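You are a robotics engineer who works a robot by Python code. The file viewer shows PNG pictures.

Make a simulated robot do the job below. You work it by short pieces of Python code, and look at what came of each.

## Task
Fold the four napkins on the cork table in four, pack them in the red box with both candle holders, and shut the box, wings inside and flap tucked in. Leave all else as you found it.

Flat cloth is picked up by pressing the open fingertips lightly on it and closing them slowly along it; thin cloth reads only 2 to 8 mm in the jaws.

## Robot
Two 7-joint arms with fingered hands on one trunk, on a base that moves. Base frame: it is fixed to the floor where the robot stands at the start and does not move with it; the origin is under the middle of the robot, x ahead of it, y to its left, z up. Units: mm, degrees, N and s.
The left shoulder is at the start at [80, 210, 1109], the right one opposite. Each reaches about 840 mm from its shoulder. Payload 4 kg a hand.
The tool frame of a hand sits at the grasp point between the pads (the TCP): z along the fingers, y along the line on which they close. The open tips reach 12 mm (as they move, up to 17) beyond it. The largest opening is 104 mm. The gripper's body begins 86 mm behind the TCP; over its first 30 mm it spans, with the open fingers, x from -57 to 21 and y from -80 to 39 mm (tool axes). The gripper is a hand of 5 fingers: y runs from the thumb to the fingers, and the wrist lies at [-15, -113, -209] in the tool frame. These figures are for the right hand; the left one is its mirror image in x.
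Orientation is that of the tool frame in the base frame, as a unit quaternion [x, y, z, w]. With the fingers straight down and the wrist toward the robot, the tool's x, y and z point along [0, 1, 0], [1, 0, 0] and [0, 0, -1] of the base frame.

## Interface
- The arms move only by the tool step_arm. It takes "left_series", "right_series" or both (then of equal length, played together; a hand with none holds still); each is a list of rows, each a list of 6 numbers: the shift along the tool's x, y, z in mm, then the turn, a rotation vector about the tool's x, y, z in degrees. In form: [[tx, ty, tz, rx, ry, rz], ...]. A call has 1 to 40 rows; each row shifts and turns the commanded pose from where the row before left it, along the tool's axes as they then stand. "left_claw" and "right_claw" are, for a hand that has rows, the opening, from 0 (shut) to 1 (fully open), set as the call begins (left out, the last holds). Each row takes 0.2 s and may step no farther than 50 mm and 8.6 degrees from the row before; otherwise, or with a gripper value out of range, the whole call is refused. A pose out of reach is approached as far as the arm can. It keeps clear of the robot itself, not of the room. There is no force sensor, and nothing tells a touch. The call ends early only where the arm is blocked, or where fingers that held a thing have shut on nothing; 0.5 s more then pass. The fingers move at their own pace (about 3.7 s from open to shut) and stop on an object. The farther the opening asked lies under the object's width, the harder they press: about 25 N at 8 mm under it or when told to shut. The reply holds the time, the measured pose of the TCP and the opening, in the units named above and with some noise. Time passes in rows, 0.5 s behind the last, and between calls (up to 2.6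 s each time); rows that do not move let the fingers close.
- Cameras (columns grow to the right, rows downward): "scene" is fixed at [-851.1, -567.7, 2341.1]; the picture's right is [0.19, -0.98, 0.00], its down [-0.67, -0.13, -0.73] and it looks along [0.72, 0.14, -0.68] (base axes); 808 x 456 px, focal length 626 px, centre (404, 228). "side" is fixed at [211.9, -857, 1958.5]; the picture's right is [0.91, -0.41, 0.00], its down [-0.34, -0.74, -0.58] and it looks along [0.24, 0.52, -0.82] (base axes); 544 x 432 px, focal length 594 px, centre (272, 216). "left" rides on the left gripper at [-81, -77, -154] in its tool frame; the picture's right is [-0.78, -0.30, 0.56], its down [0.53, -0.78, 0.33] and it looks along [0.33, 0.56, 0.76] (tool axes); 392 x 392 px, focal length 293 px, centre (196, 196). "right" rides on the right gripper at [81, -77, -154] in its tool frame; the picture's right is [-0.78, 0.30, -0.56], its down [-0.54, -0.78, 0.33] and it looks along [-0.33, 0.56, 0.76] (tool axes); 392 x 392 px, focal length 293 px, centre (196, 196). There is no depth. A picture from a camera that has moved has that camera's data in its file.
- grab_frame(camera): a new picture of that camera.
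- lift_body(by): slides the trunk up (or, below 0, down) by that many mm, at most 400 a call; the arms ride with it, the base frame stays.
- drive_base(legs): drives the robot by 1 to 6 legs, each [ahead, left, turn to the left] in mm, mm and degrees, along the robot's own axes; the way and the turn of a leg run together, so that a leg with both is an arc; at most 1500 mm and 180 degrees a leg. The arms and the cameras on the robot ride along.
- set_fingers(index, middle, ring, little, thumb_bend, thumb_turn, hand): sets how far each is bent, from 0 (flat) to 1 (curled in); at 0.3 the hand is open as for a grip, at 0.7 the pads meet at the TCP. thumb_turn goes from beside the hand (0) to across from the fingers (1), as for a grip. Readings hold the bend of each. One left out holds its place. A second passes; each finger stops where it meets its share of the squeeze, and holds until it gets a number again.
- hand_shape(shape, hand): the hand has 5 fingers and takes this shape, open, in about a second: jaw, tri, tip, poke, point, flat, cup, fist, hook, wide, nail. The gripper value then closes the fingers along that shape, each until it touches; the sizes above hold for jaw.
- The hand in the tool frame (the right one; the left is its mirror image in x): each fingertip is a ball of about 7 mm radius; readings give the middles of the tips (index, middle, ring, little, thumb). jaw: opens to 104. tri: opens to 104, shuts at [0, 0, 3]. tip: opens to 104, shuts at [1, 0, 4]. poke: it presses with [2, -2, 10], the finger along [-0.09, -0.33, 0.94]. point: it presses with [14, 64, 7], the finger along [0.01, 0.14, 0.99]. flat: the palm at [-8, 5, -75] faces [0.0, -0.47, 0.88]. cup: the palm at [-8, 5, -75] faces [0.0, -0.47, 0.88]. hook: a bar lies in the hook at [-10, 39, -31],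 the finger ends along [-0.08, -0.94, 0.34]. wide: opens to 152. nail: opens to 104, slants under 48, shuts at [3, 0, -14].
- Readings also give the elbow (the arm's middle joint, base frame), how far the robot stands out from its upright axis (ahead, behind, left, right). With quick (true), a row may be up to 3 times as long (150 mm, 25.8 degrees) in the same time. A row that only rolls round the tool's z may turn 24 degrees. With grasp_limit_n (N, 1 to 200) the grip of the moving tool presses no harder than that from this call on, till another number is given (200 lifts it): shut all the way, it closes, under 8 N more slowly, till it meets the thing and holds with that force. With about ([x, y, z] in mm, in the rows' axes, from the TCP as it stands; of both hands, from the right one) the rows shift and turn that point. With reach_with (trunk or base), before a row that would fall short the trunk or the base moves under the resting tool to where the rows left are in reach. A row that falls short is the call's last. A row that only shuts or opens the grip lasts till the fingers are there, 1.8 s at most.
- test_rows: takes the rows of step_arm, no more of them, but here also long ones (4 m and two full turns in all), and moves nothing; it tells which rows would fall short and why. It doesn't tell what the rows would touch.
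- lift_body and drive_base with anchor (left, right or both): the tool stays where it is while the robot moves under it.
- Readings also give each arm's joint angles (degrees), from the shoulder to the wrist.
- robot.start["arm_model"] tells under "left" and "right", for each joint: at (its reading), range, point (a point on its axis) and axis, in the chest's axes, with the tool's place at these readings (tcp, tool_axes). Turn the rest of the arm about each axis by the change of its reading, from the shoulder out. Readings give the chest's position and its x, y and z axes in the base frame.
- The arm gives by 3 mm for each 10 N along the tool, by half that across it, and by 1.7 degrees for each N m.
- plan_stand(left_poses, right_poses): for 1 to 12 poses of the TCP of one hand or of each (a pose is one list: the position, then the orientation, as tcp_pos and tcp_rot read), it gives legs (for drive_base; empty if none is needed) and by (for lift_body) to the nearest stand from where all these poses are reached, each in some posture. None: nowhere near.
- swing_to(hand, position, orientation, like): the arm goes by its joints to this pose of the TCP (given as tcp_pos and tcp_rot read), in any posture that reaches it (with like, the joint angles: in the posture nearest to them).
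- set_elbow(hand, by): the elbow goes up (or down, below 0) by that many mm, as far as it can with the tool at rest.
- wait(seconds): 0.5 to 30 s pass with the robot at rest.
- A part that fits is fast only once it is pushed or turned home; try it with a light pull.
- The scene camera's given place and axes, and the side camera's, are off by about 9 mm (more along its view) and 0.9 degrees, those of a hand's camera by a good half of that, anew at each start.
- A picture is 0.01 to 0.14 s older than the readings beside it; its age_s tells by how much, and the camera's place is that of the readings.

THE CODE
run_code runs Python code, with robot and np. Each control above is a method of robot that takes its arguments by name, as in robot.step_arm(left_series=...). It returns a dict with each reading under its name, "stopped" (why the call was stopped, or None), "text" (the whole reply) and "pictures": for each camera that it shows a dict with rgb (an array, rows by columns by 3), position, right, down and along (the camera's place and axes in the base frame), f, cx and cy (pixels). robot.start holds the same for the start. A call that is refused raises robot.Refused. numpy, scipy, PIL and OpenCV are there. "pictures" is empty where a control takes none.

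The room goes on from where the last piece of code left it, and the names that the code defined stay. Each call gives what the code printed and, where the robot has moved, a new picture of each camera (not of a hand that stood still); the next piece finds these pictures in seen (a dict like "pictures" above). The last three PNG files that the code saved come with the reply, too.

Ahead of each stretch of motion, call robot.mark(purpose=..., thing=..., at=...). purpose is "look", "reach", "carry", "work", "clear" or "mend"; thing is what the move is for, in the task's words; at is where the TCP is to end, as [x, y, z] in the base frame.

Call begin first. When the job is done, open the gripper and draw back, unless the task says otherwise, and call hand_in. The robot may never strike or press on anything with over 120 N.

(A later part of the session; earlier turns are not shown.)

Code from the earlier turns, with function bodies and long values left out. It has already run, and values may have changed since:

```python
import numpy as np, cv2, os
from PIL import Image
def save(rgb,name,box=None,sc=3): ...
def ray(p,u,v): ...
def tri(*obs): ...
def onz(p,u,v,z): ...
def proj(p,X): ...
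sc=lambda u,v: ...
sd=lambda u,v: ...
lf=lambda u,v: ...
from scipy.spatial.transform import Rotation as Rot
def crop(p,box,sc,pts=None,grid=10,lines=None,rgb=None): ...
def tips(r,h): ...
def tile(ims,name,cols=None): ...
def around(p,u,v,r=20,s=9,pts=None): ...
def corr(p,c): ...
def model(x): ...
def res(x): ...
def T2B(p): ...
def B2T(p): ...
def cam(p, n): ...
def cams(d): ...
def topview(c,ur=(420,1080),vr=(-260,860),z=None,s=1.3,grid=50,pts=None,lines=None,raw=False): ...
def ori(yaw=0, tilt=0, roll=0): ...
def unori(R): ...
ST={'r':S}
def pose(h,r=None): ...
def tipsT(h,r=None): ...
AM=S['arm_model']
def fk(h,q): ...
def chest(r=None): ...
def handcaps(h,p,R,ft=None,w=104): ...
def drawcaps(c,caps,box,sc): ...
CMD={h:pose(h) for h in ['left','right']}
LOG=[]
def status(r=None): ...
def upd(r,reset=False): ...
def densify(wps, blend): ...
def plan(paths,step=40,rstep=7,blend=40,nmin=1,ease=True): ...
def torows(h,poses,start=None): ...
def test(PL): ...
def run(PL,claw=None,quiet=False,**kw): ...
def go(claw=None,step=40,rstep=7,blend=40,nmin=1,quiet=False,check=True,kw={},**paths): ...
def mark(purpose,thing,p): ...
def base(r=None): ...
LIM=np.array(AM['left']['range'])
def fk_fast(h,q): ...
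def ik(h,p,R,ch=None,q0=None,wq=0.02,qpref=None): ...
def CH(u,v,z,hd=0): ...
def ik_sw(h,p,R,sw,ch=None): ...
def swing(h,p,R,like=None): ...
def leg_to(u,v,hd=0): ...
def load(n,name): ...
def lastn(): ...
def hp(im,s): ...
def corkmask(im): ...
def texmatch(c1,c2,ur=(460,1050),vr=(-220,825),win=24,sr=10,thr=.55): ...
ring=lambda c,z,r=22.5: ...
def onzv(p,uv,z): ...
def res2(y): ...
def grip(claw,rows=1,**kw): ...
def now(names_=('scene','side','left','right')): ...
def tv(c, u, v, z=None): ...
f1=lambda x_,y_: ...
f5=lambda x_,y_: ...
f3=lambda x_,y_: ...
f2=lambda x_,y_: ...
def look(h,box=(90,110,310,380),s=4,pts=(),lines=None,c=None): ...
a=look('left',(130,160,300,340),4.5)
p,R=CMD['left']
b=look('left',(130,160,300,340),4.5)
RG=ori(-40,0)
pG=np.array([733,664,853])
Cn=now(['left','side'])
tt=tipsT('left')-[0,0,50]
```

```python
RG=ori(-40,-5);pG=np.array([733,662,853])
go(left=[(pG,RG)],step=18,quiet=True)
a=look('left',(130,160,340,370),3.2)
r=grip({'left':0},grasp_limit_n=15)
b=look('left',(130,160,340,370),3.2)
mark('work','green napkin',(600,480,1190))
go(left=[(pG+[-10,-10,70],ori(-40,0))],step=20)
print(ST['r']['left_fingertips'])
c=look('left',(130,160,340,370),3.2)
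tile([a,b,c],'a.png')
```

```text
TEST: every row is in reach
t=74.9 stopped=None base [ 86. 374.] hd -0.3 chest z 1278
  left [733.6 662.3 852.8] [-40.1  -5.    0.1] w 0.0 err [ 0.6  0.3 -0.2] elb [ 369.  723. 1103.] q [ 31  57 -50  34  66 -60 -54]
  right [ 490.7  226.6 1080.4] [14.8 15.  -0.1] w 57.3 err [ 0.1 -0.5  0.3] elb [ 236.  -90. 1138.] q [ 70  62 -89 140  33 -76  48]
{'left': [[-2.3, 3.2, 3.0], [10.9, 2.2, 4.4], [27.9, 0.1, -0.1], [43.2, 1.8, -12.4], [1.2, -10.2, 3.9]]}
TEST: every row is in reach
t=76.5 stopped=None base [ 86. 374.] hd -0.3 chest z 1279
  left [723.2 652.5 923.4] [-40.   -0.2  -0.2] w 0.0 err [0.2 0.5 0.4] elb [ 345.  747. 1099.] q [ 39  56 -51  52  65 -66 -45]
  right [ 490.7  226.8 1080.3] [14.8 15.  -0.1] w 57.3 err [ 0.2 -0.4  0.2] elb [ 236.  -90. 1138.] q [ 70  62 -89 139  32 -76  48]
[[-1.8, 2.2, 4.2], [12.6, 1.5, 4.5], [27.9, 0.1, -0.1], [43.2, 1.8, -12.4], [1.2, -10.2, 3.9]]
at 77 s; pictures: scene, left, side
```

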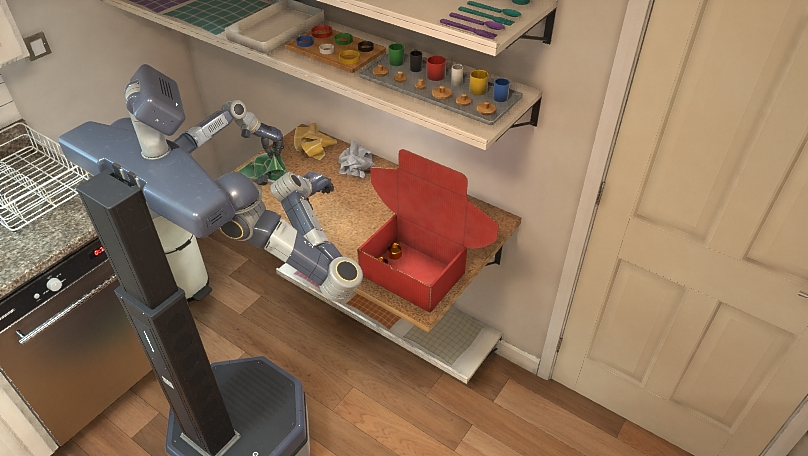

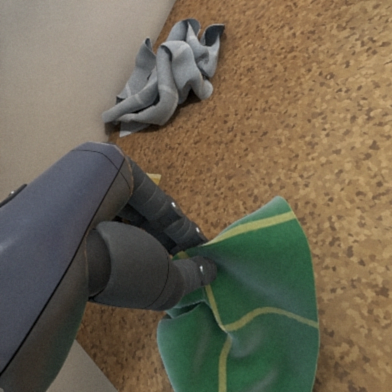

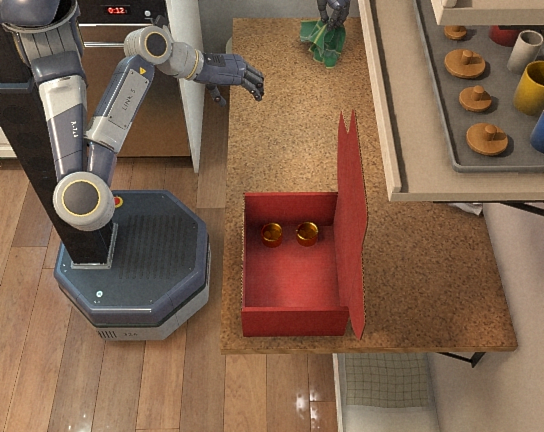

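```python
def probe(h,p,o,sws=(20,40,60,80),ch=None):
    print(h,p,o)
    for sw in sws:
        r_=ik_sw(h,np.array(p,float),ori(*o),sw,ch);print('    ',sw,r_[0].round(0),r_[1],r_[2].round(0))
probe('left',(620,470,1200),(-35,20,0));probe('right',(540,270,1010),(0,10,65));probe('right',(600,430,900),(0,10,65));probe('right',(620,330,1250),(20,20,30));probe('right',(620,330,1250),(35,25,0))
probe('left',(600,430,970),(0,10,-65));probe('left',(520,520,1130),(-10,15,0));probe('right',(520,250,1130),(10,15,0))
```

```text
left (620, 470, 1200) (-35, 20, 0)
     20 [ 19.  54. -24. 107.  43. -94.   0.] True [ 384.  672. 1088.]
     40 [ 35.  63. -44. 107.  55. -82.  11.] True [ 375.  748. 1130.]
     60 [ 45.  76. -60. 107.  65. -68.  19.] True [ 359.  805. 1196.]
     80 [ 52.  91. -73. 107.  73. -53.  26.] True [ 339.  835. 1276.]
right (540, 270, 1010) (0, 10, 65)
     20 [ 120.   17. -115.  109.   71.  -50.   13.] False [102.  97. 995.]
     40 [ 104.   32. -112.  109.   78.  -34.   20.] True [ 106.   14. 1028.]
     60 [  94.   47. -115.  109.   85.  -18.   25.] True [ 131.  -54. 1080.]
     80 [  84.   61. -121.  109.  105.   -2.   17.] True [ 173.  -99. 1144.]
right (600, 430, 900) (0, 10, 65)
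     20 [ 50.  14. -82.  80.  63. -14.  20.] True [193. 103. 988.]
     40 [ 50.  26. -98.  80.   8.  -5.  90.] True [ 236.   51. 1012.]
     60 [  45.   39. -108.   80.  119.   12.   -4.] True [ 288.   18. 1050.]
     80 [  38.   51. -119.   80.  116.   24.   15.] True [ 342.    8. 1097.]
right (620, 330, 1250) (20, 20, 30)
     20 [ 16.  58. -22. 105.  45. -91.  35.] True [ 398.   93. 1105.]
     40 [ 31.  67. -42. 105.  57. -79.  45.] True [ 389.   18. 1147.]
     60 [ 42.  79. -57. 105.  66. -65.  53.] True [ 371.  -39. 1210.]
     80 [ 49.  93. -70. 105.  75. -50.  59.] True [ 348.  -70. 1288.]
right (620, 330, 1250) (35, 25, 0)
     20 [ 11.  60. -22. 106.  39. -94.   6.] True [ 410.  113. 1113.]
     40 [ 26.  68. -40. 106.  51. -83.  17.] True [ 404.   36. 1154.]
     60 [ 37.  80. -56. 106.  61. -70.  26.] True [ 389.  -22. 1217.]
     80 [ 44.  94. -68. 106.  69. -55.  34.] True [ 365.  -56. 1294.]
left (600, 430, 970) (0, 10, -65)
     20 [ 80.  15. -90.  95.  67. -36.  16.] True [162. 669. 989.]
     40 [  77.   30. -100.   95.   71.  -22.   27.] True [ 184.  741. 1020.]
     60 [  71.   44. -109.   95.   63.   -8.   49.] True [ 222.  796. 1068.]
     80 [  63.   58. -118.   95.  -61.   -8. -173.] False [ 270.  826. 1126.]
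left (520, 520, 1130) (-10, 15, 0)
     20 [  26.   36.  -36.  134.   17. -109.   19.] True [ 310.  668. 1026.]
     40 [  44.   49.  -57.  134.   29. -102.   36.] True [ 315.  753. 1075.]
     60 [ 54.  66. -70. 134.  39. -91.  51.] True [ 314.  817. 1150.]
     80 [ 59.  84. -80. 134.  46. -79.  65.] True [ 307.  852. 1242.]
right (520, 250, 1130) (10, 15, 0)
     20 [  21.   36.  -35.  133.   14. -109.   20.] True [ 312.   99. 1027.]
     40 [  40.   49.  -57.  133.   27. -103.   38.] True [ 323.   14. 1075.]
     60 [ 49.  66. -70. 133.  37. -93.  53.] True [ 326.  -50. 1150.]
     80 [ 54.  83. -80. 133.  44. -81.  67.] True [ 322.  -85. 1242.]
at 77 s; pictures: none, as the robot has not moved
```

```python
go(left=[((670,600,1090),ori(-38,10)),((615,480,1200),ori(-35,20))],right=[((510,240,1060),ori(8,12,30)),((535,250,1030),ori(0,10,60))],claw={'right':0.45},step=35,blend=80)
r=upd(robot.wait(seconds=1))
Cn=now()
tile([crop(Cn['right'],(0,0,392,392),2.6,grid=20),crop(Cn['scene'],(230,90,350,220),7.8)],'a.png')
```

```text
TEST: every row is in reach
t=80.1 stopped=None base [ 86. 374.] hd -0.3 chest z 1279
  left [ 614.8  479.4 1200.4] [-35.3  20.   -0. ] w 0.0 err [-0.2 -0.6  0.4] elb [ 366.  755. 1130.] q [ 38  63 -44 108  57 -83  10]
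  right [ 534.7  250.1 1030.4] [-0.2  9.7 60.1] w 47.0 err [-0.3  0.1  0.4] elb [ 112.  -33. 1060.] q [  99   42 -108  115   74  -33   31]
at 81 s; pictures: scene, right, left, side
```

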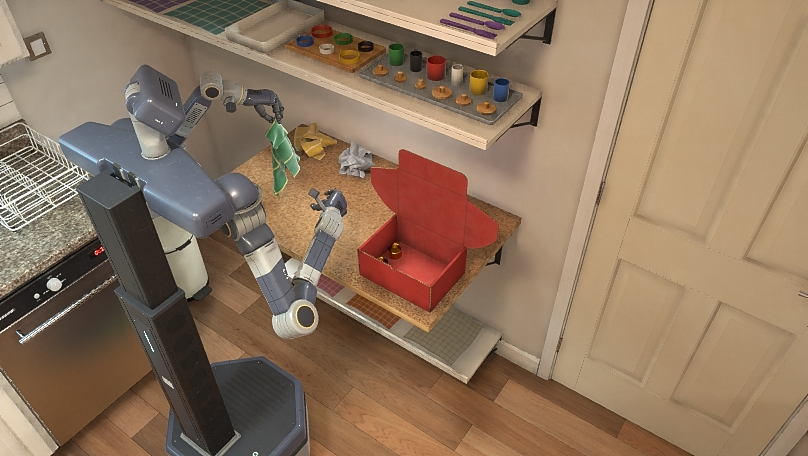

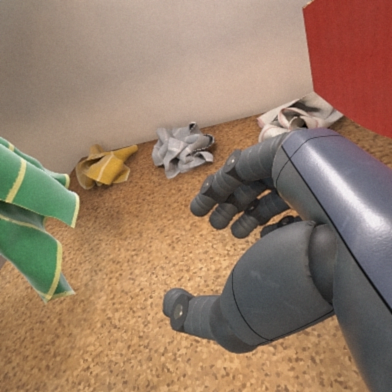

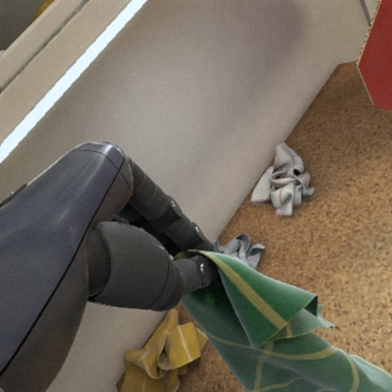

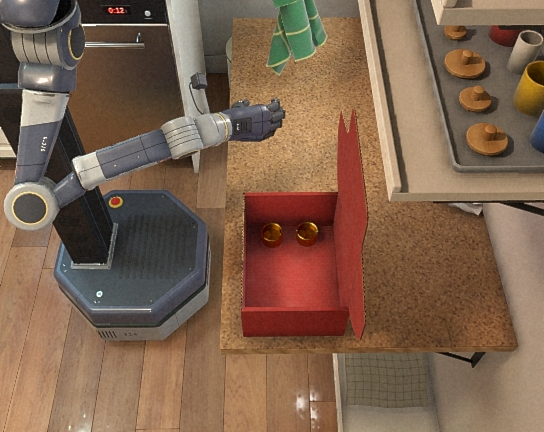

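```python
CNT=[0]
def show(*ims,cols=None):
    CNT[0]+=1;tile(list(ims),'v%03d.png'%CNT[0],cols)
Cn=now()
show(crop(Cn['right'],(0,120,110,320),5),crop(Cn['side'],(255,0,345,90),9),crop(Cn['scene'],(255,105,315,205),9))
show(crop(Cn['left'],(170,230,392,392),5))
```

```text
at 82 s; pictures: v002.png
```

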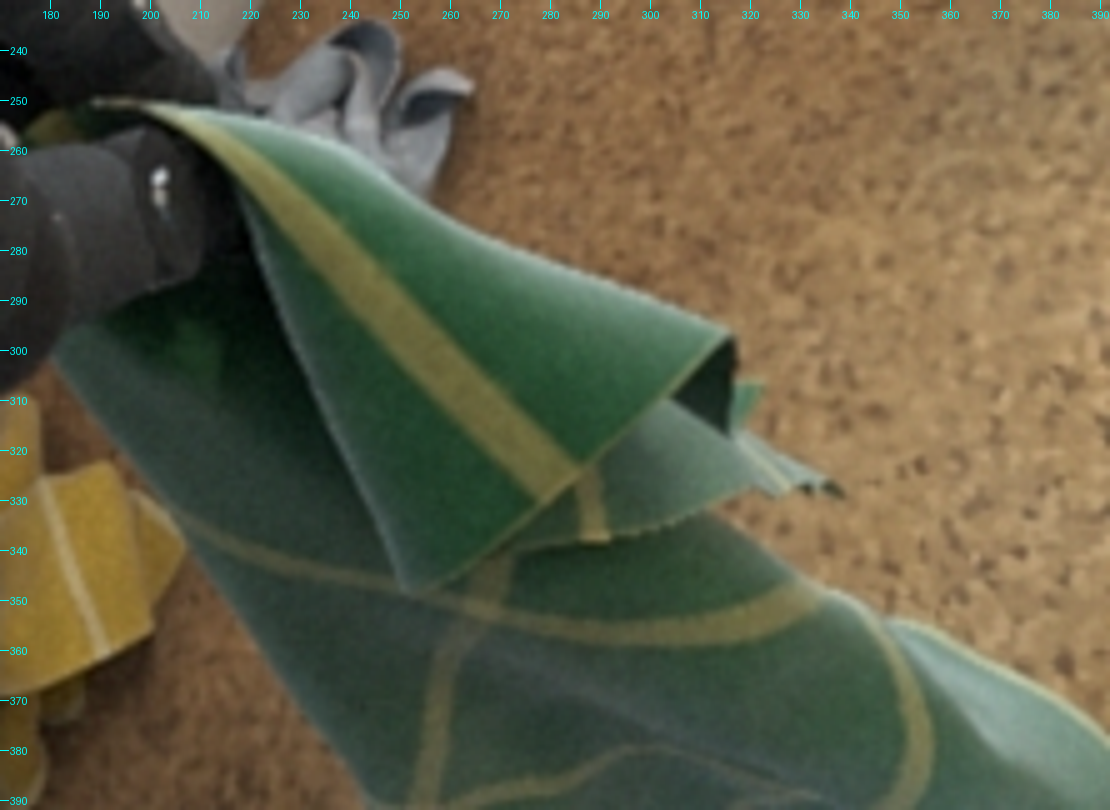

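```python
def show(*ims,cols=None):
    cols=cols or len(ims);rows=[ims[i:i+cols] for i in range(0,len(ims),cols)]
    o=Image.new('RGB',(max(sum(i.width for i in r) for r in rows),sum(max(i.height for i in r) for r in rows)));y=0
    for r in rows:
        x_=0
        for i in r:o.paste(i,(x_,y));x_+=i.width
        y+=max(i.height for i in r)
    k=min(1,1990/max(o.size))
    if k<1:o=o.resize((int(o.width*k),int(o.height*k)),Image.LANCZOS);print('scaled',round(k,3))
    CNT[0]+=1;o.save('v%03d.png'%CNT[0])
show(crop(Cn['right'],(0,120,110,320),5),crop(Cn['side'],(255,0,345,90),9),crop(Cn['scene'],(255,105,315,205),9))
```

```text
at 82 s; pictures: v003.png
```

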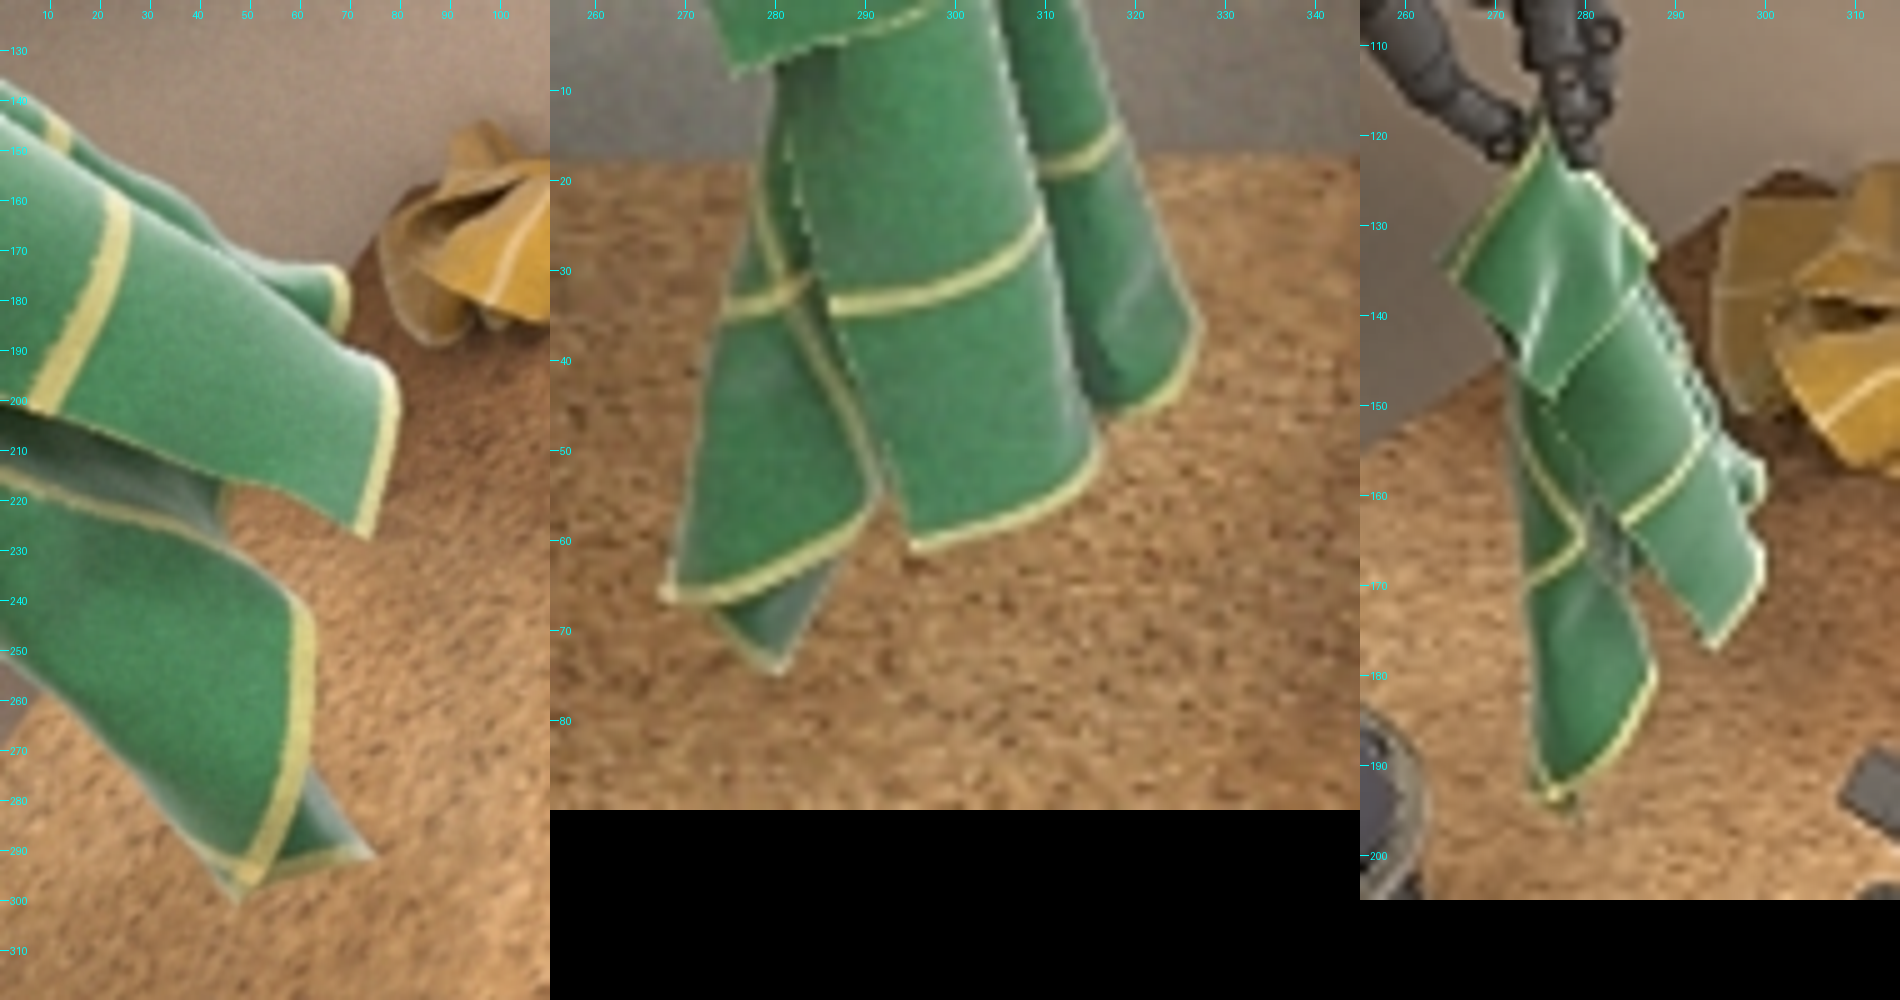

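```python
Rr,Sd,Sc,Lf=Cn['right'],Cn['side'],Cn['scene'],Cn['left']
print('corner',tri((Rr,73.5,228),(Sd,295,61),(Sc,294.3,177)))
print('edge up',tri((Rr,8,202),(Sd,286,34),(Sc,284,163)))
print('low corner',tri((Rr,75,291),(Sd,280,75)))
print('top corner',tri((Sd,275.3,8.5),(Sc,276.3,149.3)))
def epi(c1,u,v,c2,zs):
    return [(z,onz(c1,u,v,z),proj(c2,onz(c1,u,v,z)).round(1)) for z in zs]
for e in epi(Sd,308,57,Rr,(940,950,960,970,980)):print(e)
for e in epi(Sd,315,52,Rr,(940,950,960,970,980)):print(e)
```

```text
corner (array([620.8, 451.9, 976.2]), [1.8, 0.3, 1.9])
edge up (array([ 597.6,  464.4, 1047.3]), [0.4, 0.4, 0.5])
low corner (array([586.1, 505.6, 884.2]), [0.7, 0.7])
top corner (array([ 571.9,  460.5, 1120.9]), [0.6, 0.6])
(940, array([657.2, 508.6, 940. ]), array([ 72.7, 225.6]))
(950, array([656.2, 496.8, 950. ]), array([ 74.1, 220.9]))
(960, array([655.1, 484.9, 960. ]), array([ 75.5, 216. ]))
(970, array([654.1, 473.1, 970. ]), array([ 77. , 210.7]))
(980, array([653. , 461.3, 980. ]), array([ 78.5, 205.2]))
(940, array([676.2, 527.7, 940. ]), array([ 69.4, 216.7]))
(950, array([675. , 515.7, 950. ]), array([ 70.6, 212.1]))
(960, array([673.7, 503.7, 960. ]), array([ 71.8, 207.3]))
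(970, array([672.5, 491.6, 970. ]), array([ 73.2, 202.1]))
(980, array([671.2, 479.6, 980. ]), array([ 74.6, 196.7]))
at 82 s; pictures: none, as the robot has not moved
```

```python
pL,RL=CMD['left'];Q=Rot.from_euler('z',40,degrees=True)
rot=lambda X:Q.apply(np.array(X,float)-pL)+pL
cor=rot([620.8,451.9,976.2]);e1=Q.apply([-23,12.5,71]);e1/=np.linalg.norm(e1);e2=Q.apply([32,9,4]);e2=e2-e1*(e1@e2);e2/=np.linalg.norm(e2)
Rg=Rot.from_matrix(np.array([e1,np.cross(e2,e1),e2]).T);print(cor,unori(Rg))
Rg=ori(-36,0,88);pg=cor+16*e1+16*e2
print(pg)
probe('left',pL,(5,20,0));probe('right',pg,(-36,0,88))
mark('reach','green napkin',pg)
go(left=[(pL,Q*RL)],right=[(pg-Rg.apply([0,0,85]),Rg)],claw={'right':32/104},step=25,rstep=4)
r=upd(robot.wait(seconds=0.5))
Cn=now()
show(crop(Cn['right'],(40,100,300,360),3.5,[cor,pg],20),crop(Cn['side'],(255,0,355,110),8,[cor,pg]))
```

```text
[637.51 462.2  976.2 ] [101.48 135.66  69.76]
[640.38 474.2  995.17]
left [ 615.  480. 1200.] (5, 20, 0)
     20 [  -1.   53.  -25.  112.   -7. -111.   25.] True [ 395.  592. 1082.]
     40 [  15.   62.  -45.  112.   11. -110.   43.] True [ 413.  669. 1126.]
     60 [  26.   75.  -60.  112.   27. -105.   60.] True [ 418.  730. 1192.]
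     80 [ 33.  90. -72. 112.  40. -96.  74.] True [ 409.  767. 1274.]
right [640.38 474.2  995.17] (-36, 0, 88)
     20 [ 10.  17. -63.  78. 102.  33.   4.] True [237. 137. 989.]
     40 [ 19.  29. -86.  78. 113.  45.   9.] True [ 294.  103. 1016.]
     60 [  17.   41. -101.   78.  123.   57.   17.] True [ 350.   89. 1056.]
     80 [  12.   53. -113.   78.  -45.  -66. -154.] True [ 400.   96. 1106.]
TEST: right hand would fall short: row 12 (row 12: joint 1, 7 at its end (1 is at the shoulder); short by 6.0 mm and 2.0 degrees; another posture of the arm reaches the last pose; with reach_with the robot looks for a place from which the rows are in reach)
left fingertips at the last pose, as now bent (base frame): [[759.0, 188.0, 1197.0], [762.0, 201.0, 1196.0], [765.0, 218.0, 1200.0], [768.0, 233.0, 1212.0], [748.0, 196.0, 1192.0]]
right fingertips at the last pose, as now bent (base frame): [[723.0, 109.0, 1005.0], [722.0, 109.0, 988.0], [719.0, 106.0, 972.0], [709.0, 99.0, 957.0], [691.0, 162.0, 999.0]]
Traceback (most recent call last):
  File "code41", line 10, in <module>
    go(left=[(pL,Q*RL)],right=[(pg-Rg.apply([0,0,85]),Rg)],claw={'right':32/104},step=25,rstep=4)
    ~~^^^^^^^^^^^^^^^^^^^^^^^^^^^^^^^^^^^^^^^^^^^^^^^^^^^^^^^^^^^^^^^^^^^^^^^^^^^^^^^^^^^^^^^^^^^
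  File "code10", line 70, in go
    if check and not test(PL): raise RuntimeError('not in reach')
                               ^^^^^^^^^^^^^^^^^^^^^^^^^^^^^^^^^^
RuntimeError: not in reach
at 82 s; pictures: scene, side
```

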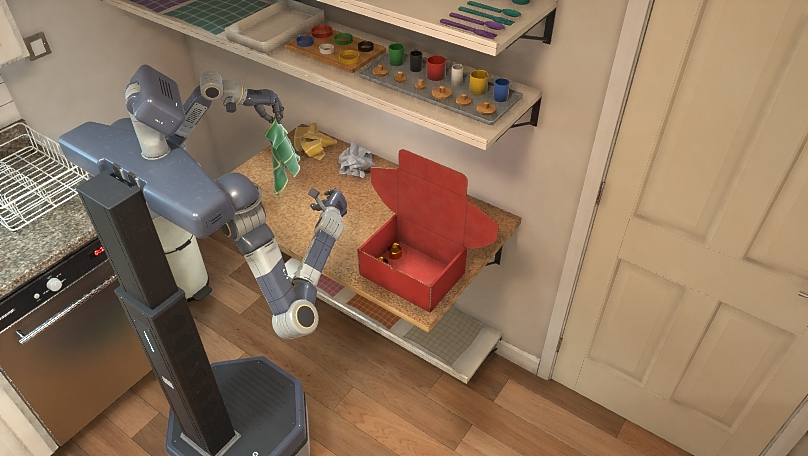

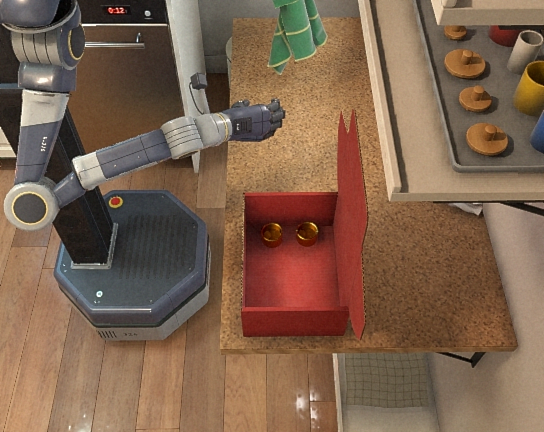

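```python
Rg=ori(-33,0,64);pg=cor+20*e1+15*e2
go(left=[(pL,Q*RL)],right=[(pg-Rg.apply([0,0,85]),Rg)],claw={'right':32/104},step=25,rstep=4)
r=upd(robot.wait(seconds=0.5))
Cn=now()
show(crop(Cn['right'],(40,100,300,360),3.5,[cor,pg],20),crop(Cn['side'],(255,0,355,110),8,[cor,pg]))
```

```text
TEST: every row is in reach
t=85.8 stopped=None base [ 86. 374.] hd -0.3 chest z 1279
  left [ 615.4  479.9 1200.1] [ 5.2 20.2 -0.2] w 0.0 err [ 0.4 -0.1  0.1] elb [ 417.  710. 1167.] q [  23   70  -55  113   21 -107   54]
  right [ 596.4  409.  1036.1] [-32.9  -0.2  64.3] w 32.1 err [-0.5 -0.   0.2] elb [142. 206. 982.] q [  85   -9 -112  109  -16  -43   81]
at 86 s; pictures: scene, right, left, side, v004.png
```

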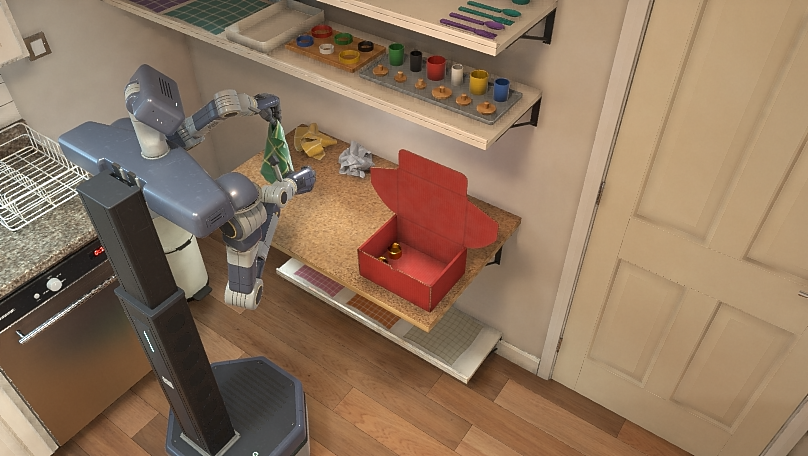

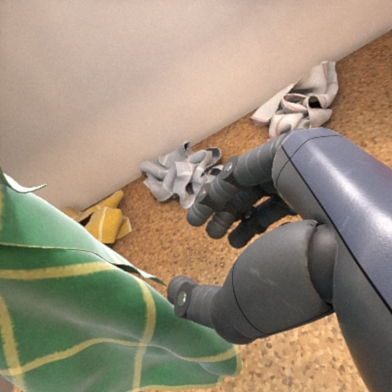

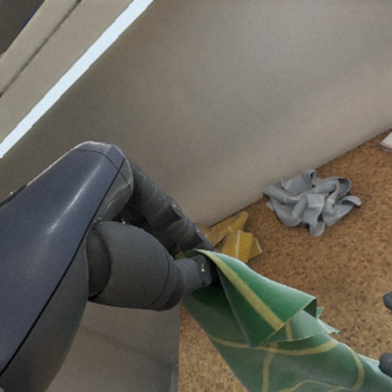

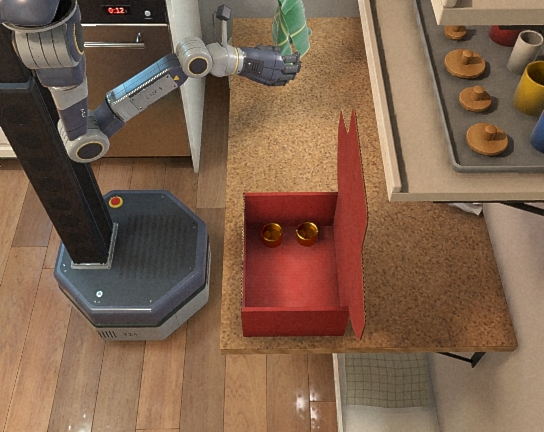

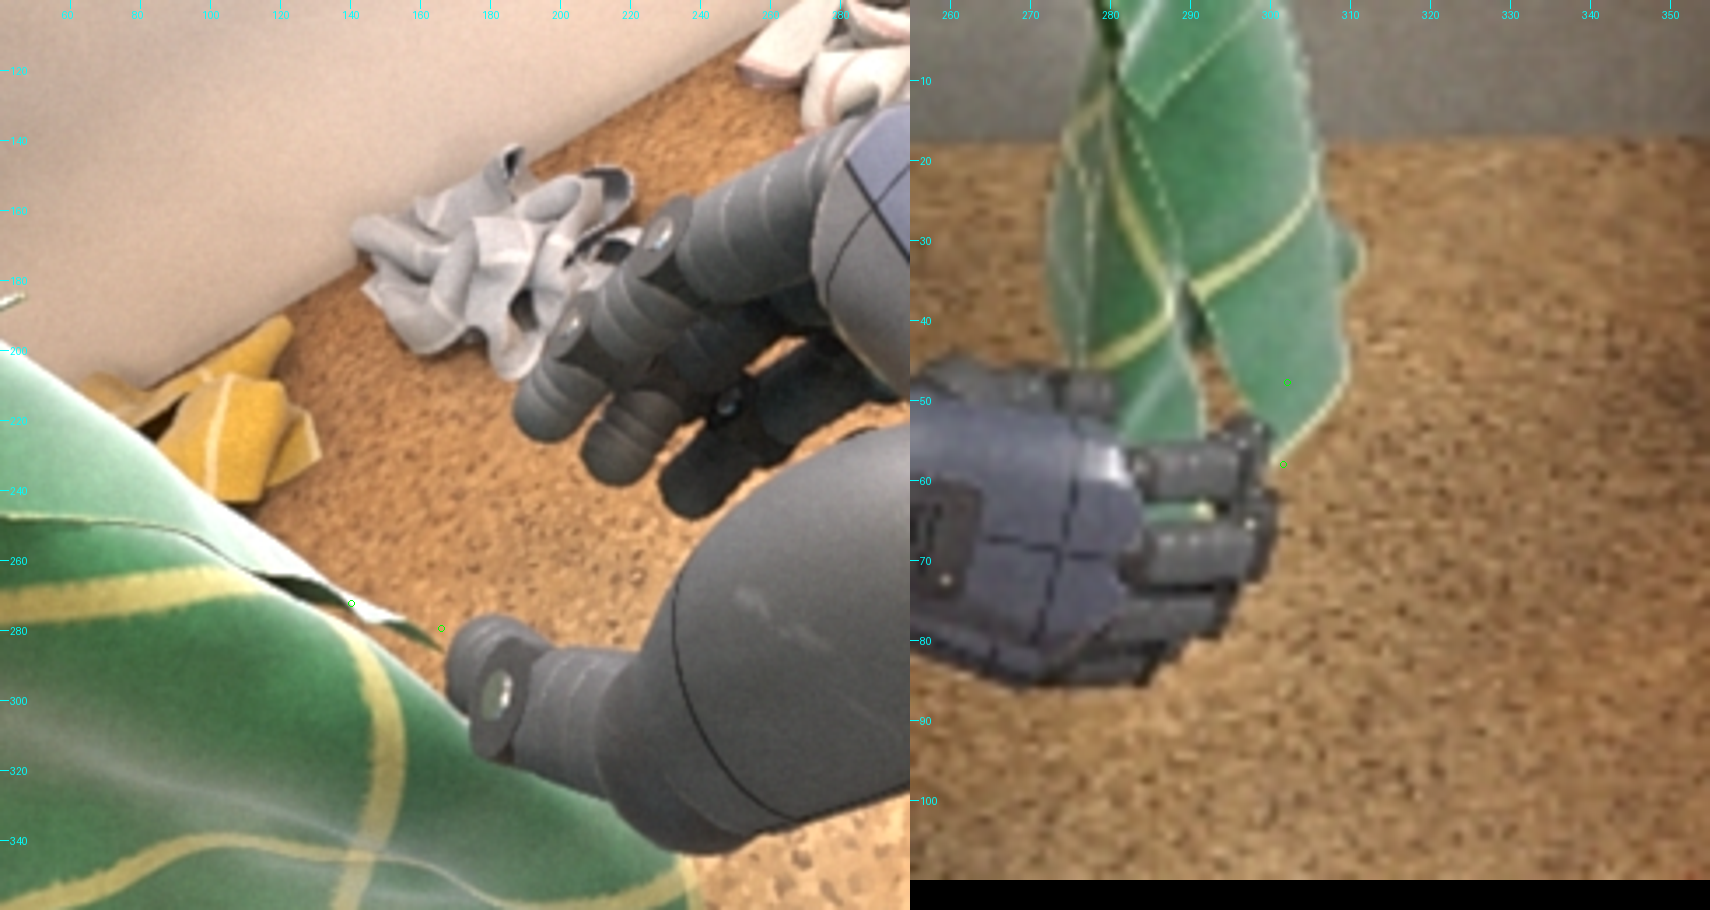

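```python
Rr,Sd=Cn['right'],Cn['side']
c2,_=tri((Rr,167,286),(Sd,299.3,58.8));print(c2,_)
b2=tri((Rr,130,277),(Sd,287.8,38.5));print('other layer',b2, Rg.inv().apply(b2[0]-c2))
eu=tri((Rr,78,250),(Sd,290,37.5));print('edge',eu,Rg.inv().apply(eu[0]-c2))
pg=c2+Rg.apply([22,2,6]);print(pg)
pre=pg-Rg.apply([0,-3,45])
go(right=[(pre,Rg),(pg,Rg)],step=[25,14],blend=15)
a=look('right',(90,160,260,330),4.5)
r=grip({'right':0},grasp_limit_n=15)
b=look('right',(90,160,260,330),4.5)
show(a,b)
```

```text
[632.3 463.  973.9] [0.7, 0.7]
other layer (array([ 601.6,  454.2, 1041.6]), [0.2, 0.2]) [ 50.28 -20.95 -51.34]
edge (array([ 608.2,  457.3, 1061.5]), [15.3, 15.3]) [ 70.88 -17.11 -54.5 ]
[642.17 474.52 991.04]
TEST: every row is in reach
t=88.2 stopped=None base [ 86. 374.] hd -0.3 chest z 1278
  left [ 615.3  480.1 1200.2] [ 5.2 20.2 -0.2] w 0.0 err [0.3 0.1 0.2] elb [ 417.  710. 1167.] q [  23   70  -55  113   21 -107   54]
  right [641.6 474.8 990.7] [-33.2  -0.3  63.9] w 32.1 err [-0.6  0.2 -0.3] elb [ 153.  297. 1008.] q [  93  -27 -112   89  -24  -29   72]
t=89.9 stopped=None base [ 86. 374.] hd -0.3 chest z 1278
  left [ 615.3  480.3 1200.1] [ 5.2 20.2 -0.2] w 0.0 err [0.3 0.3 0.1] elb [ 417.  710. 1167.] q [  23   70  -55  113   21 -107   54]
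  right [641.8 474.9 991.4] [-33.3  -0.3  64.1] w 0.0 err [-0.3  0.4  0.4] elb [ 154.  298. 1008.] q [  93  -27 -112   89  -24  -29   72]
{'right': [[7.0, 4.2, 4.7], [-10.8, 3.6, 4.8], [-27.2, -1.5, 1.6], [-42.6, 2.4, -12.6], [0.4, -7.7, 5.1]]}
at 90 s; pictures: scene, right, side, v005.png
```

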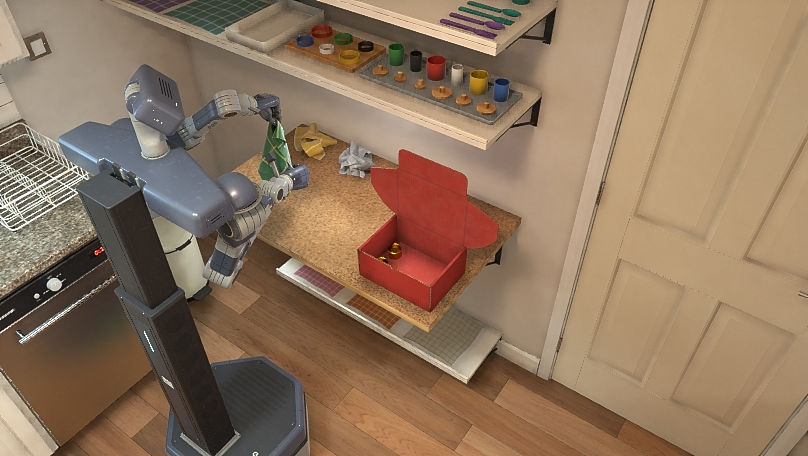

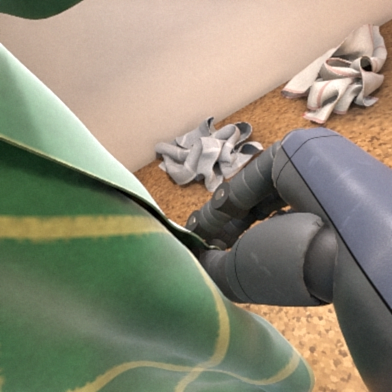

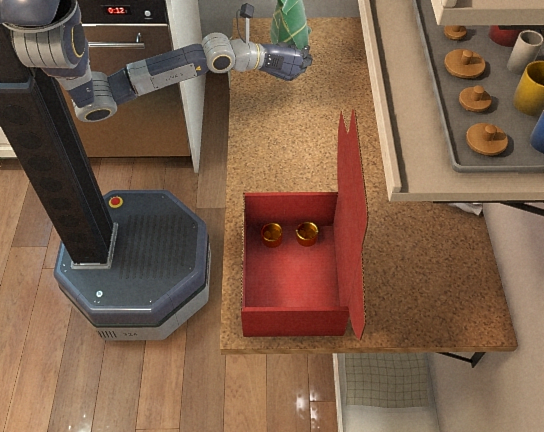

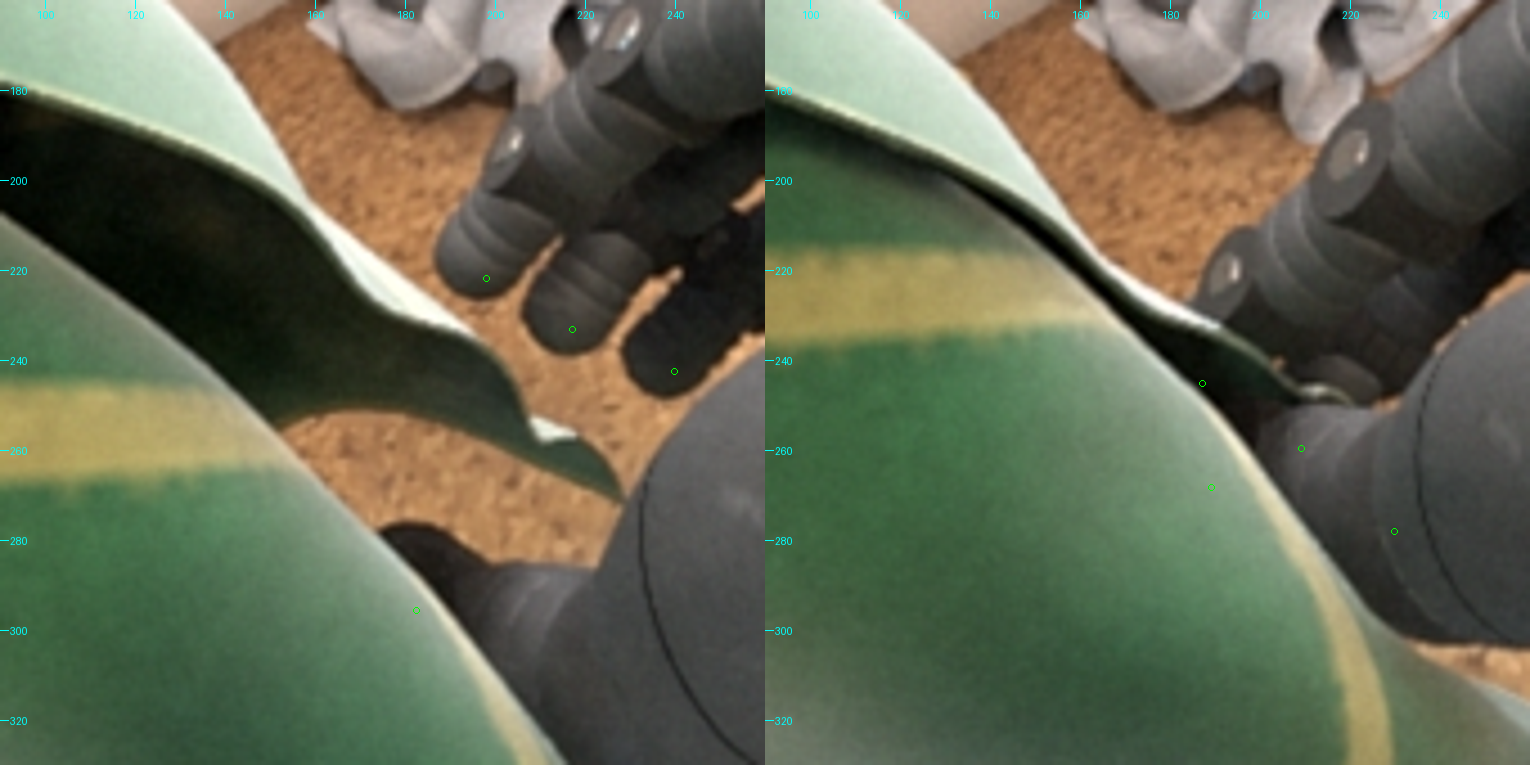

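```python
def jac(h,q):
    m=AM[h];R=np.eye(3);t=np.zeros(3);P=[];A=[]
    for i in range(7):
        p=R@m['point'][i]+t;a=R@m['axis'][i];a=a/np.linalg.norm(a);P.append(p);A.append(a)
        th=np.radians(q[i]-m['at'][i]);K=np.array([[0,-a[2],a[1]],[a[2],0,-a[0]],[-a[1],a[0],0]])
        Q=np.eye(3)+np.sin(th)*K+(1-np.cos(th))*K@K;R=Q@R;t=Q@(t-p)+p
    x_=R@m['tcp']+t;M=R@np.array(m['tool_axes']).T
    return x_,M,np.array([np.r_[np.cross(a,x_-p)/1000,a] for a,p in zip(A,P)]).T,np.array(P)
def simarm(h,poses,q,ch,k=0.0,qn=None,sub=2,start=None):
    cp,cR=ch;q=np.array(q,float);out=[]
    for p,R in poses:
        pl=cR.inv().apply(p-cp);Rl=(cR.inv()*R).as_matrix()
        for it in range(5):
            x_,M,J,P=jac(h,q);e=np.r_[(pl-x_)/1000,Rot.from_matrix(Rl@M.T).as_rotvec()]
            Jp=J.T@np.linalg.inv(J@J.T+1e-5*np.eye(6));dq=np.degrees(Jp@e)
            if it==0 and k: dq+=k*(np.eye(7)-Jp@J)@(qn-q)
            q=np.clip(q+dq,LIM[:,0],LIM[:,1])
        out.append((q.copy(),cR.apply(P[3])+cp))
    return out
steps=[r for r in LOG if 'clock' in r]
for i in range(1,len(LOG)):
    a,b=LOG[i-1],LOG[i]
    if np.abs(np.array(a['chest position'])-b['chest position']).max()>5:continue
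    for h in ('left','right'):
        qa,qb=np.array(a[h+'_joint angles']),np.array(b[h+'_joint angles'])
        if np.abs(qa-qb).max()<15:continue
        f=densify([pose(h,a),pose(h,b)],{});ps=[f(s) for s in np.linspace(0,1,20)]
        print(i,h,'real',qb.round(0),'sim',simarm(h,ps,qa,chest(b))[-1][0].round(0))
```

```text
2 left real [ 74.  60. -65. 132.  54. -88.  29.] sim [-50.  95.  84. 132. -50. -93. -91.]
4 left real [ 96.  41. -42. 109.  72. -97. -32.] sim [107.  52. -60. 109.  81. -84. -28.]
4 right real [-13.  68. -72.  62.  41. -74.  47.] sim [-13.  67. -70.  62.  40. -74.  46.]
7 right real [ 98.  47. -85. 126.  47. -89.  16.] sim [ 98.  60. -92. 126.  52. -79.  24.]
8 right real [ 107.   49. -108.  119.   38.  -69.   17.] sim [ 107.   44. -106.  119.   37.  -72.   13.]
10 right real [-14.  71. -72.  30.  58. -36.   9.] sim [-15.  69. -64.  30.  53. -37.   7.]
11 right real [-24.  72. -51.   2.  88. -36. -54.] sim [-25.  72. -51.   2.  90. -36. -56.]
13 right real [ 105.   50. -113.  114.   26.  -45.   25.] sim [ 106.   47. -111.  113.   27.  -46.   21.]
15 right real [ 69.  62. -89. 139.  33. -76.  48.] sim [ 69.  53. -85. 139.  31. -80.  39.]
18 left real [ 60.  45. -52.  58.  58. -60. -43.] sim [ 60.  45. -52.  57.  58. -60. -43.]
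28 left real [ 37.  56. -49.  45.  67. -64. -51.] sim [ 36.  56. -50.  45.  67. -63. -51.]
31 left real [ 39.  56. -51.  52.  65. -66. -45.] sim [ 38.  55. -50.  52.  64. -66. -45.]
32 left real [ 38.  63. -44. 108.  57. -83.  10.] sim [ 37.  63. -44. 108.  57. -83.  10.]
32 right real [  99.   42. -108.  115.   74.  -33.   31.] sim [  99.   41. -108.  114.   75.  -34.   29.]
34 left real [  23.   70.  -55.  113.   21. -107.   54.] sim [  23.   70.  -55.  112.   21. -107.   54.]
34 right real [  85.   -9. -112.  109.  -16.  -43.   81.] sim [  99.   -6. -127.  109.  -17.  -44.   85.]
36 right real [  93.  -27. -112.   89.  -24.  -29.   72.] sim [  96.  -25. -115.   89.  -24.  -30.   75.]
at 90 s; pictures: none, as the robot has not moved
```

```python
def predict(PL,q0=None,every=None):
    res_={}
    for h,ps in PL.items():
        o=simarm(h,ps,(q0 or {}).get(h,ST['r'][h+'_joint angles']),chest())
        Qs=np.array([a for a,_ in o]);E=np.array([b for _,b in o])
        mg=np.minimum(Qs-LIM[:,0],LIM[:,1]-Qs).min(0)
        print(' pred',h,'q',Qs[-1].round(0),'elb',E[-1].round(0),'min elb z %.0f'%E[:,2].min(),'v range',E[:,1].min().round(0),E[:,1].max().round(0),'margins',mg.round(0),'max j6 %.0f'%Qs[:,5].max())
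        res_[h]=Qs[-1]
    return res_
PL=plan(dict(right=[((625,350,1080),ori(10,10,35)),((620,350,1235),ori(30,25,5))],left=[((610,510,1170),ori(-10,15)),((560,570,1030),ori(10,10,-55))]))
predict(PL);test(PL)
```

```text
pred right q [ 107.  -66. -123.  112.  -25. -100.  -52.] elb [ 229.  432. 1147.] min elb z 997 v range 272.0 435.0 margins [  0.   0.  24.  35. 139.  15. 105.] max j6 -32
 pred left q [ 75.   1. -48. 115.  53. -71.  12.] elb [151. 586. 978.] min elb z 978 v range 586.0 755.0 margins [ 32.  54.  92.  26. 111.   9. 119.] max j6 -71
TEST: right hand would fall short: row 6, 7, 8, 9, 12, 14, 15, 16 (row 6: joint 1 at its end (1 is at the shoulder); short by 23.0 mm and 7.0 degrees; another posture of the arm reaches the last pose; with reach_with the robot looks for a place from which the rows are in reach)
left fingertips at the last pose, as now bent (base frame): [[744.0, 291.0, 1029.0], [744.0, 299.0, 1018.0], [746.0, 311.0, 1007.0], [750.0, 330.0, 1001.0], [732.0, 294.0, 1026.0]]
right fingertips at the last pose, as now bent (base frame): [[710.0, 80.0, 1233.0], [714.0, 60.0, 1232.0], [711.0, 44.0, 1232.0], [710.0, 28.0, 1243.0], [707.0, 69.0, 1231.0]]
at 93 s; pictures: scene, side
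```

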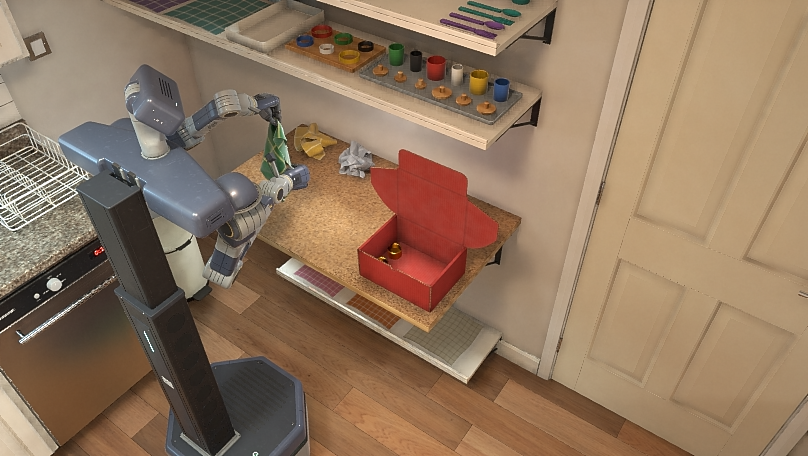

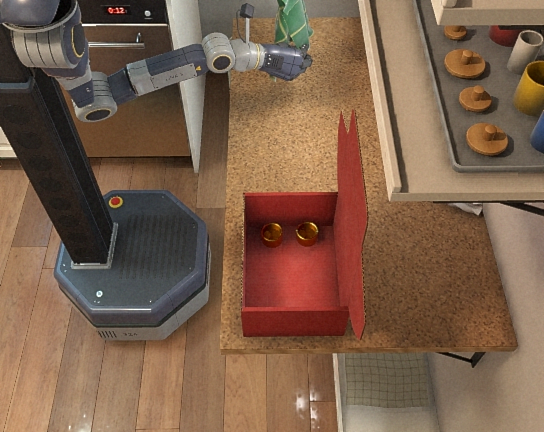

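```python
for via,o in [((560,270,1030),(-5,5,60)),((560,230,1040),(-15,5,60)),((580,250,1040),(-20,0,55)),((560,250,1030),(-25,0,50)),((600,260,1040),(0,0,60))]:
    PL=plan(dict(right=[(via,ori(*o)),((620,330,1235),ori(30,25,5))]),blend=30);print(via,o)
    predict(PL)
```

```text
(560, 270, 1030) (-5, 5, 60)
 pred right q [ 107.  -66. -121.  114.  -25. -104.  -56.] elb [ 229.  432. 1147.] min elb z 979 v range 166.0 435.0 margins [  0.   0.  26.  26. 117.   8. 103.] max j6 -31
(560, 230, 1040) (-15, 5, 60)
 pred right q [ 39.  80. -60. 108.  58. -67.  36.] elb [ 381.  -31. 1219.] min elb z 979 v range -43.0 280.0 margins [  4.  43.  33.  27. 106.  48. 102.] max j6 -31
(580, 250, 1040) (-20, 0, 55)
 pred right q [ 107.  -66. -121.  114.  -25. -104.  -56.] elb [ 229.  432. 1147.] min elb z 980 v range 199.0 435.0 margins [  0.   0.  26.  25. 136.  11. 102.] max j6 -32
(560, 250, 1030) (-25, 0, 50)
 pred right q [ 107.  -66. -121.  114.  -25. -104.  -56.] elb [ 229.  432. 1147.] min elb z 979 v range 146.0 434.0 margins [  0.   0.  26.  23. 139.  11. 102.] max j6 -32
(600, 260, 1040) (0, 0, 60)
 pred right q [ 107.  -66. -121.  114.  -25. -104.  -56.] elb [ 229.  432. 1147.] min elb z 986 v range 235.0 435.0 margins [  0.   0.  25.  31. 130.   0. 105.] max j6 -32
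at 93 s; pictures: none, as the robot has not moved
```

```python
def go(claw=None,step=40,rstep=7,blend=40,nmin=1,quiet=False,check=True,kw={},pred=False,**paths):
    PL=plan(paths,step,rstep,blend,nmin)
    if pred: predict(PL)
    if check:
        r=robot.test_rows(**{h+'_series':torows(h,ps)[:40] for h,ps in PL.items()})
        if not r['text'].startswith('every'): print(r['text']);predict(PL);raise RuntimeError('not in reach')
    return run(PL,claw,quiet,**kw)
W1=((590,335,1025),ori(-22,3,62));W2=((540,215,1040),ori(-10,8,60));W3=((620,335,1235),ori(30,25,5))
PL=plan(dict(right=[W1,W2,W3]),blend=25);predict(PL);test(PL)
mark('work','green napkin',W3[0])
go(right=[W1],left=[((600,495,1125),ori(-15,12))],step=25)
print(ST['r']['right_fingertips'])
show(look('right',(60,130,300,370),3.5))
```

```text
pred right q [ 41.  86. -65. 108.  60. -62.  41.] elb [ 377.  -42. 1251.] min elb z 979 v range -67.0 280.0 margins [  4.  38.  33.  26. 101.  53. 102.] max j6 -31
TEST: every row is in reach
t=94.7 stopped=None base [ 86. 374.] hd -0.3 chest z 1279
  left [ 600.8  494.9 1125. ] [-14.7  11.9  -0.1] w 0.0 err [ 0.8 -0.1  0. ] elb [ 352.  751. 1108.] q [ 38  58 -57 115  36 -90  32]
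  right [ 589.6  334.4 1025.4] [-22.8   2.3  62. ] w 0.0 err [-0.4 -0.6  0.4] elb [147. 114. 983.] q [  89    9 -105  114   16  -42   65]
[[8.8, 1.2, 3.3], [-12.3, 2.5, 4.6], [-27.2, -1.5, 1.6], [-42.6, 2.4, -12.6], [-1.9, -3.0, 2.7]]
at 95 s; pictures: scene, right, left, side, v006.png
```

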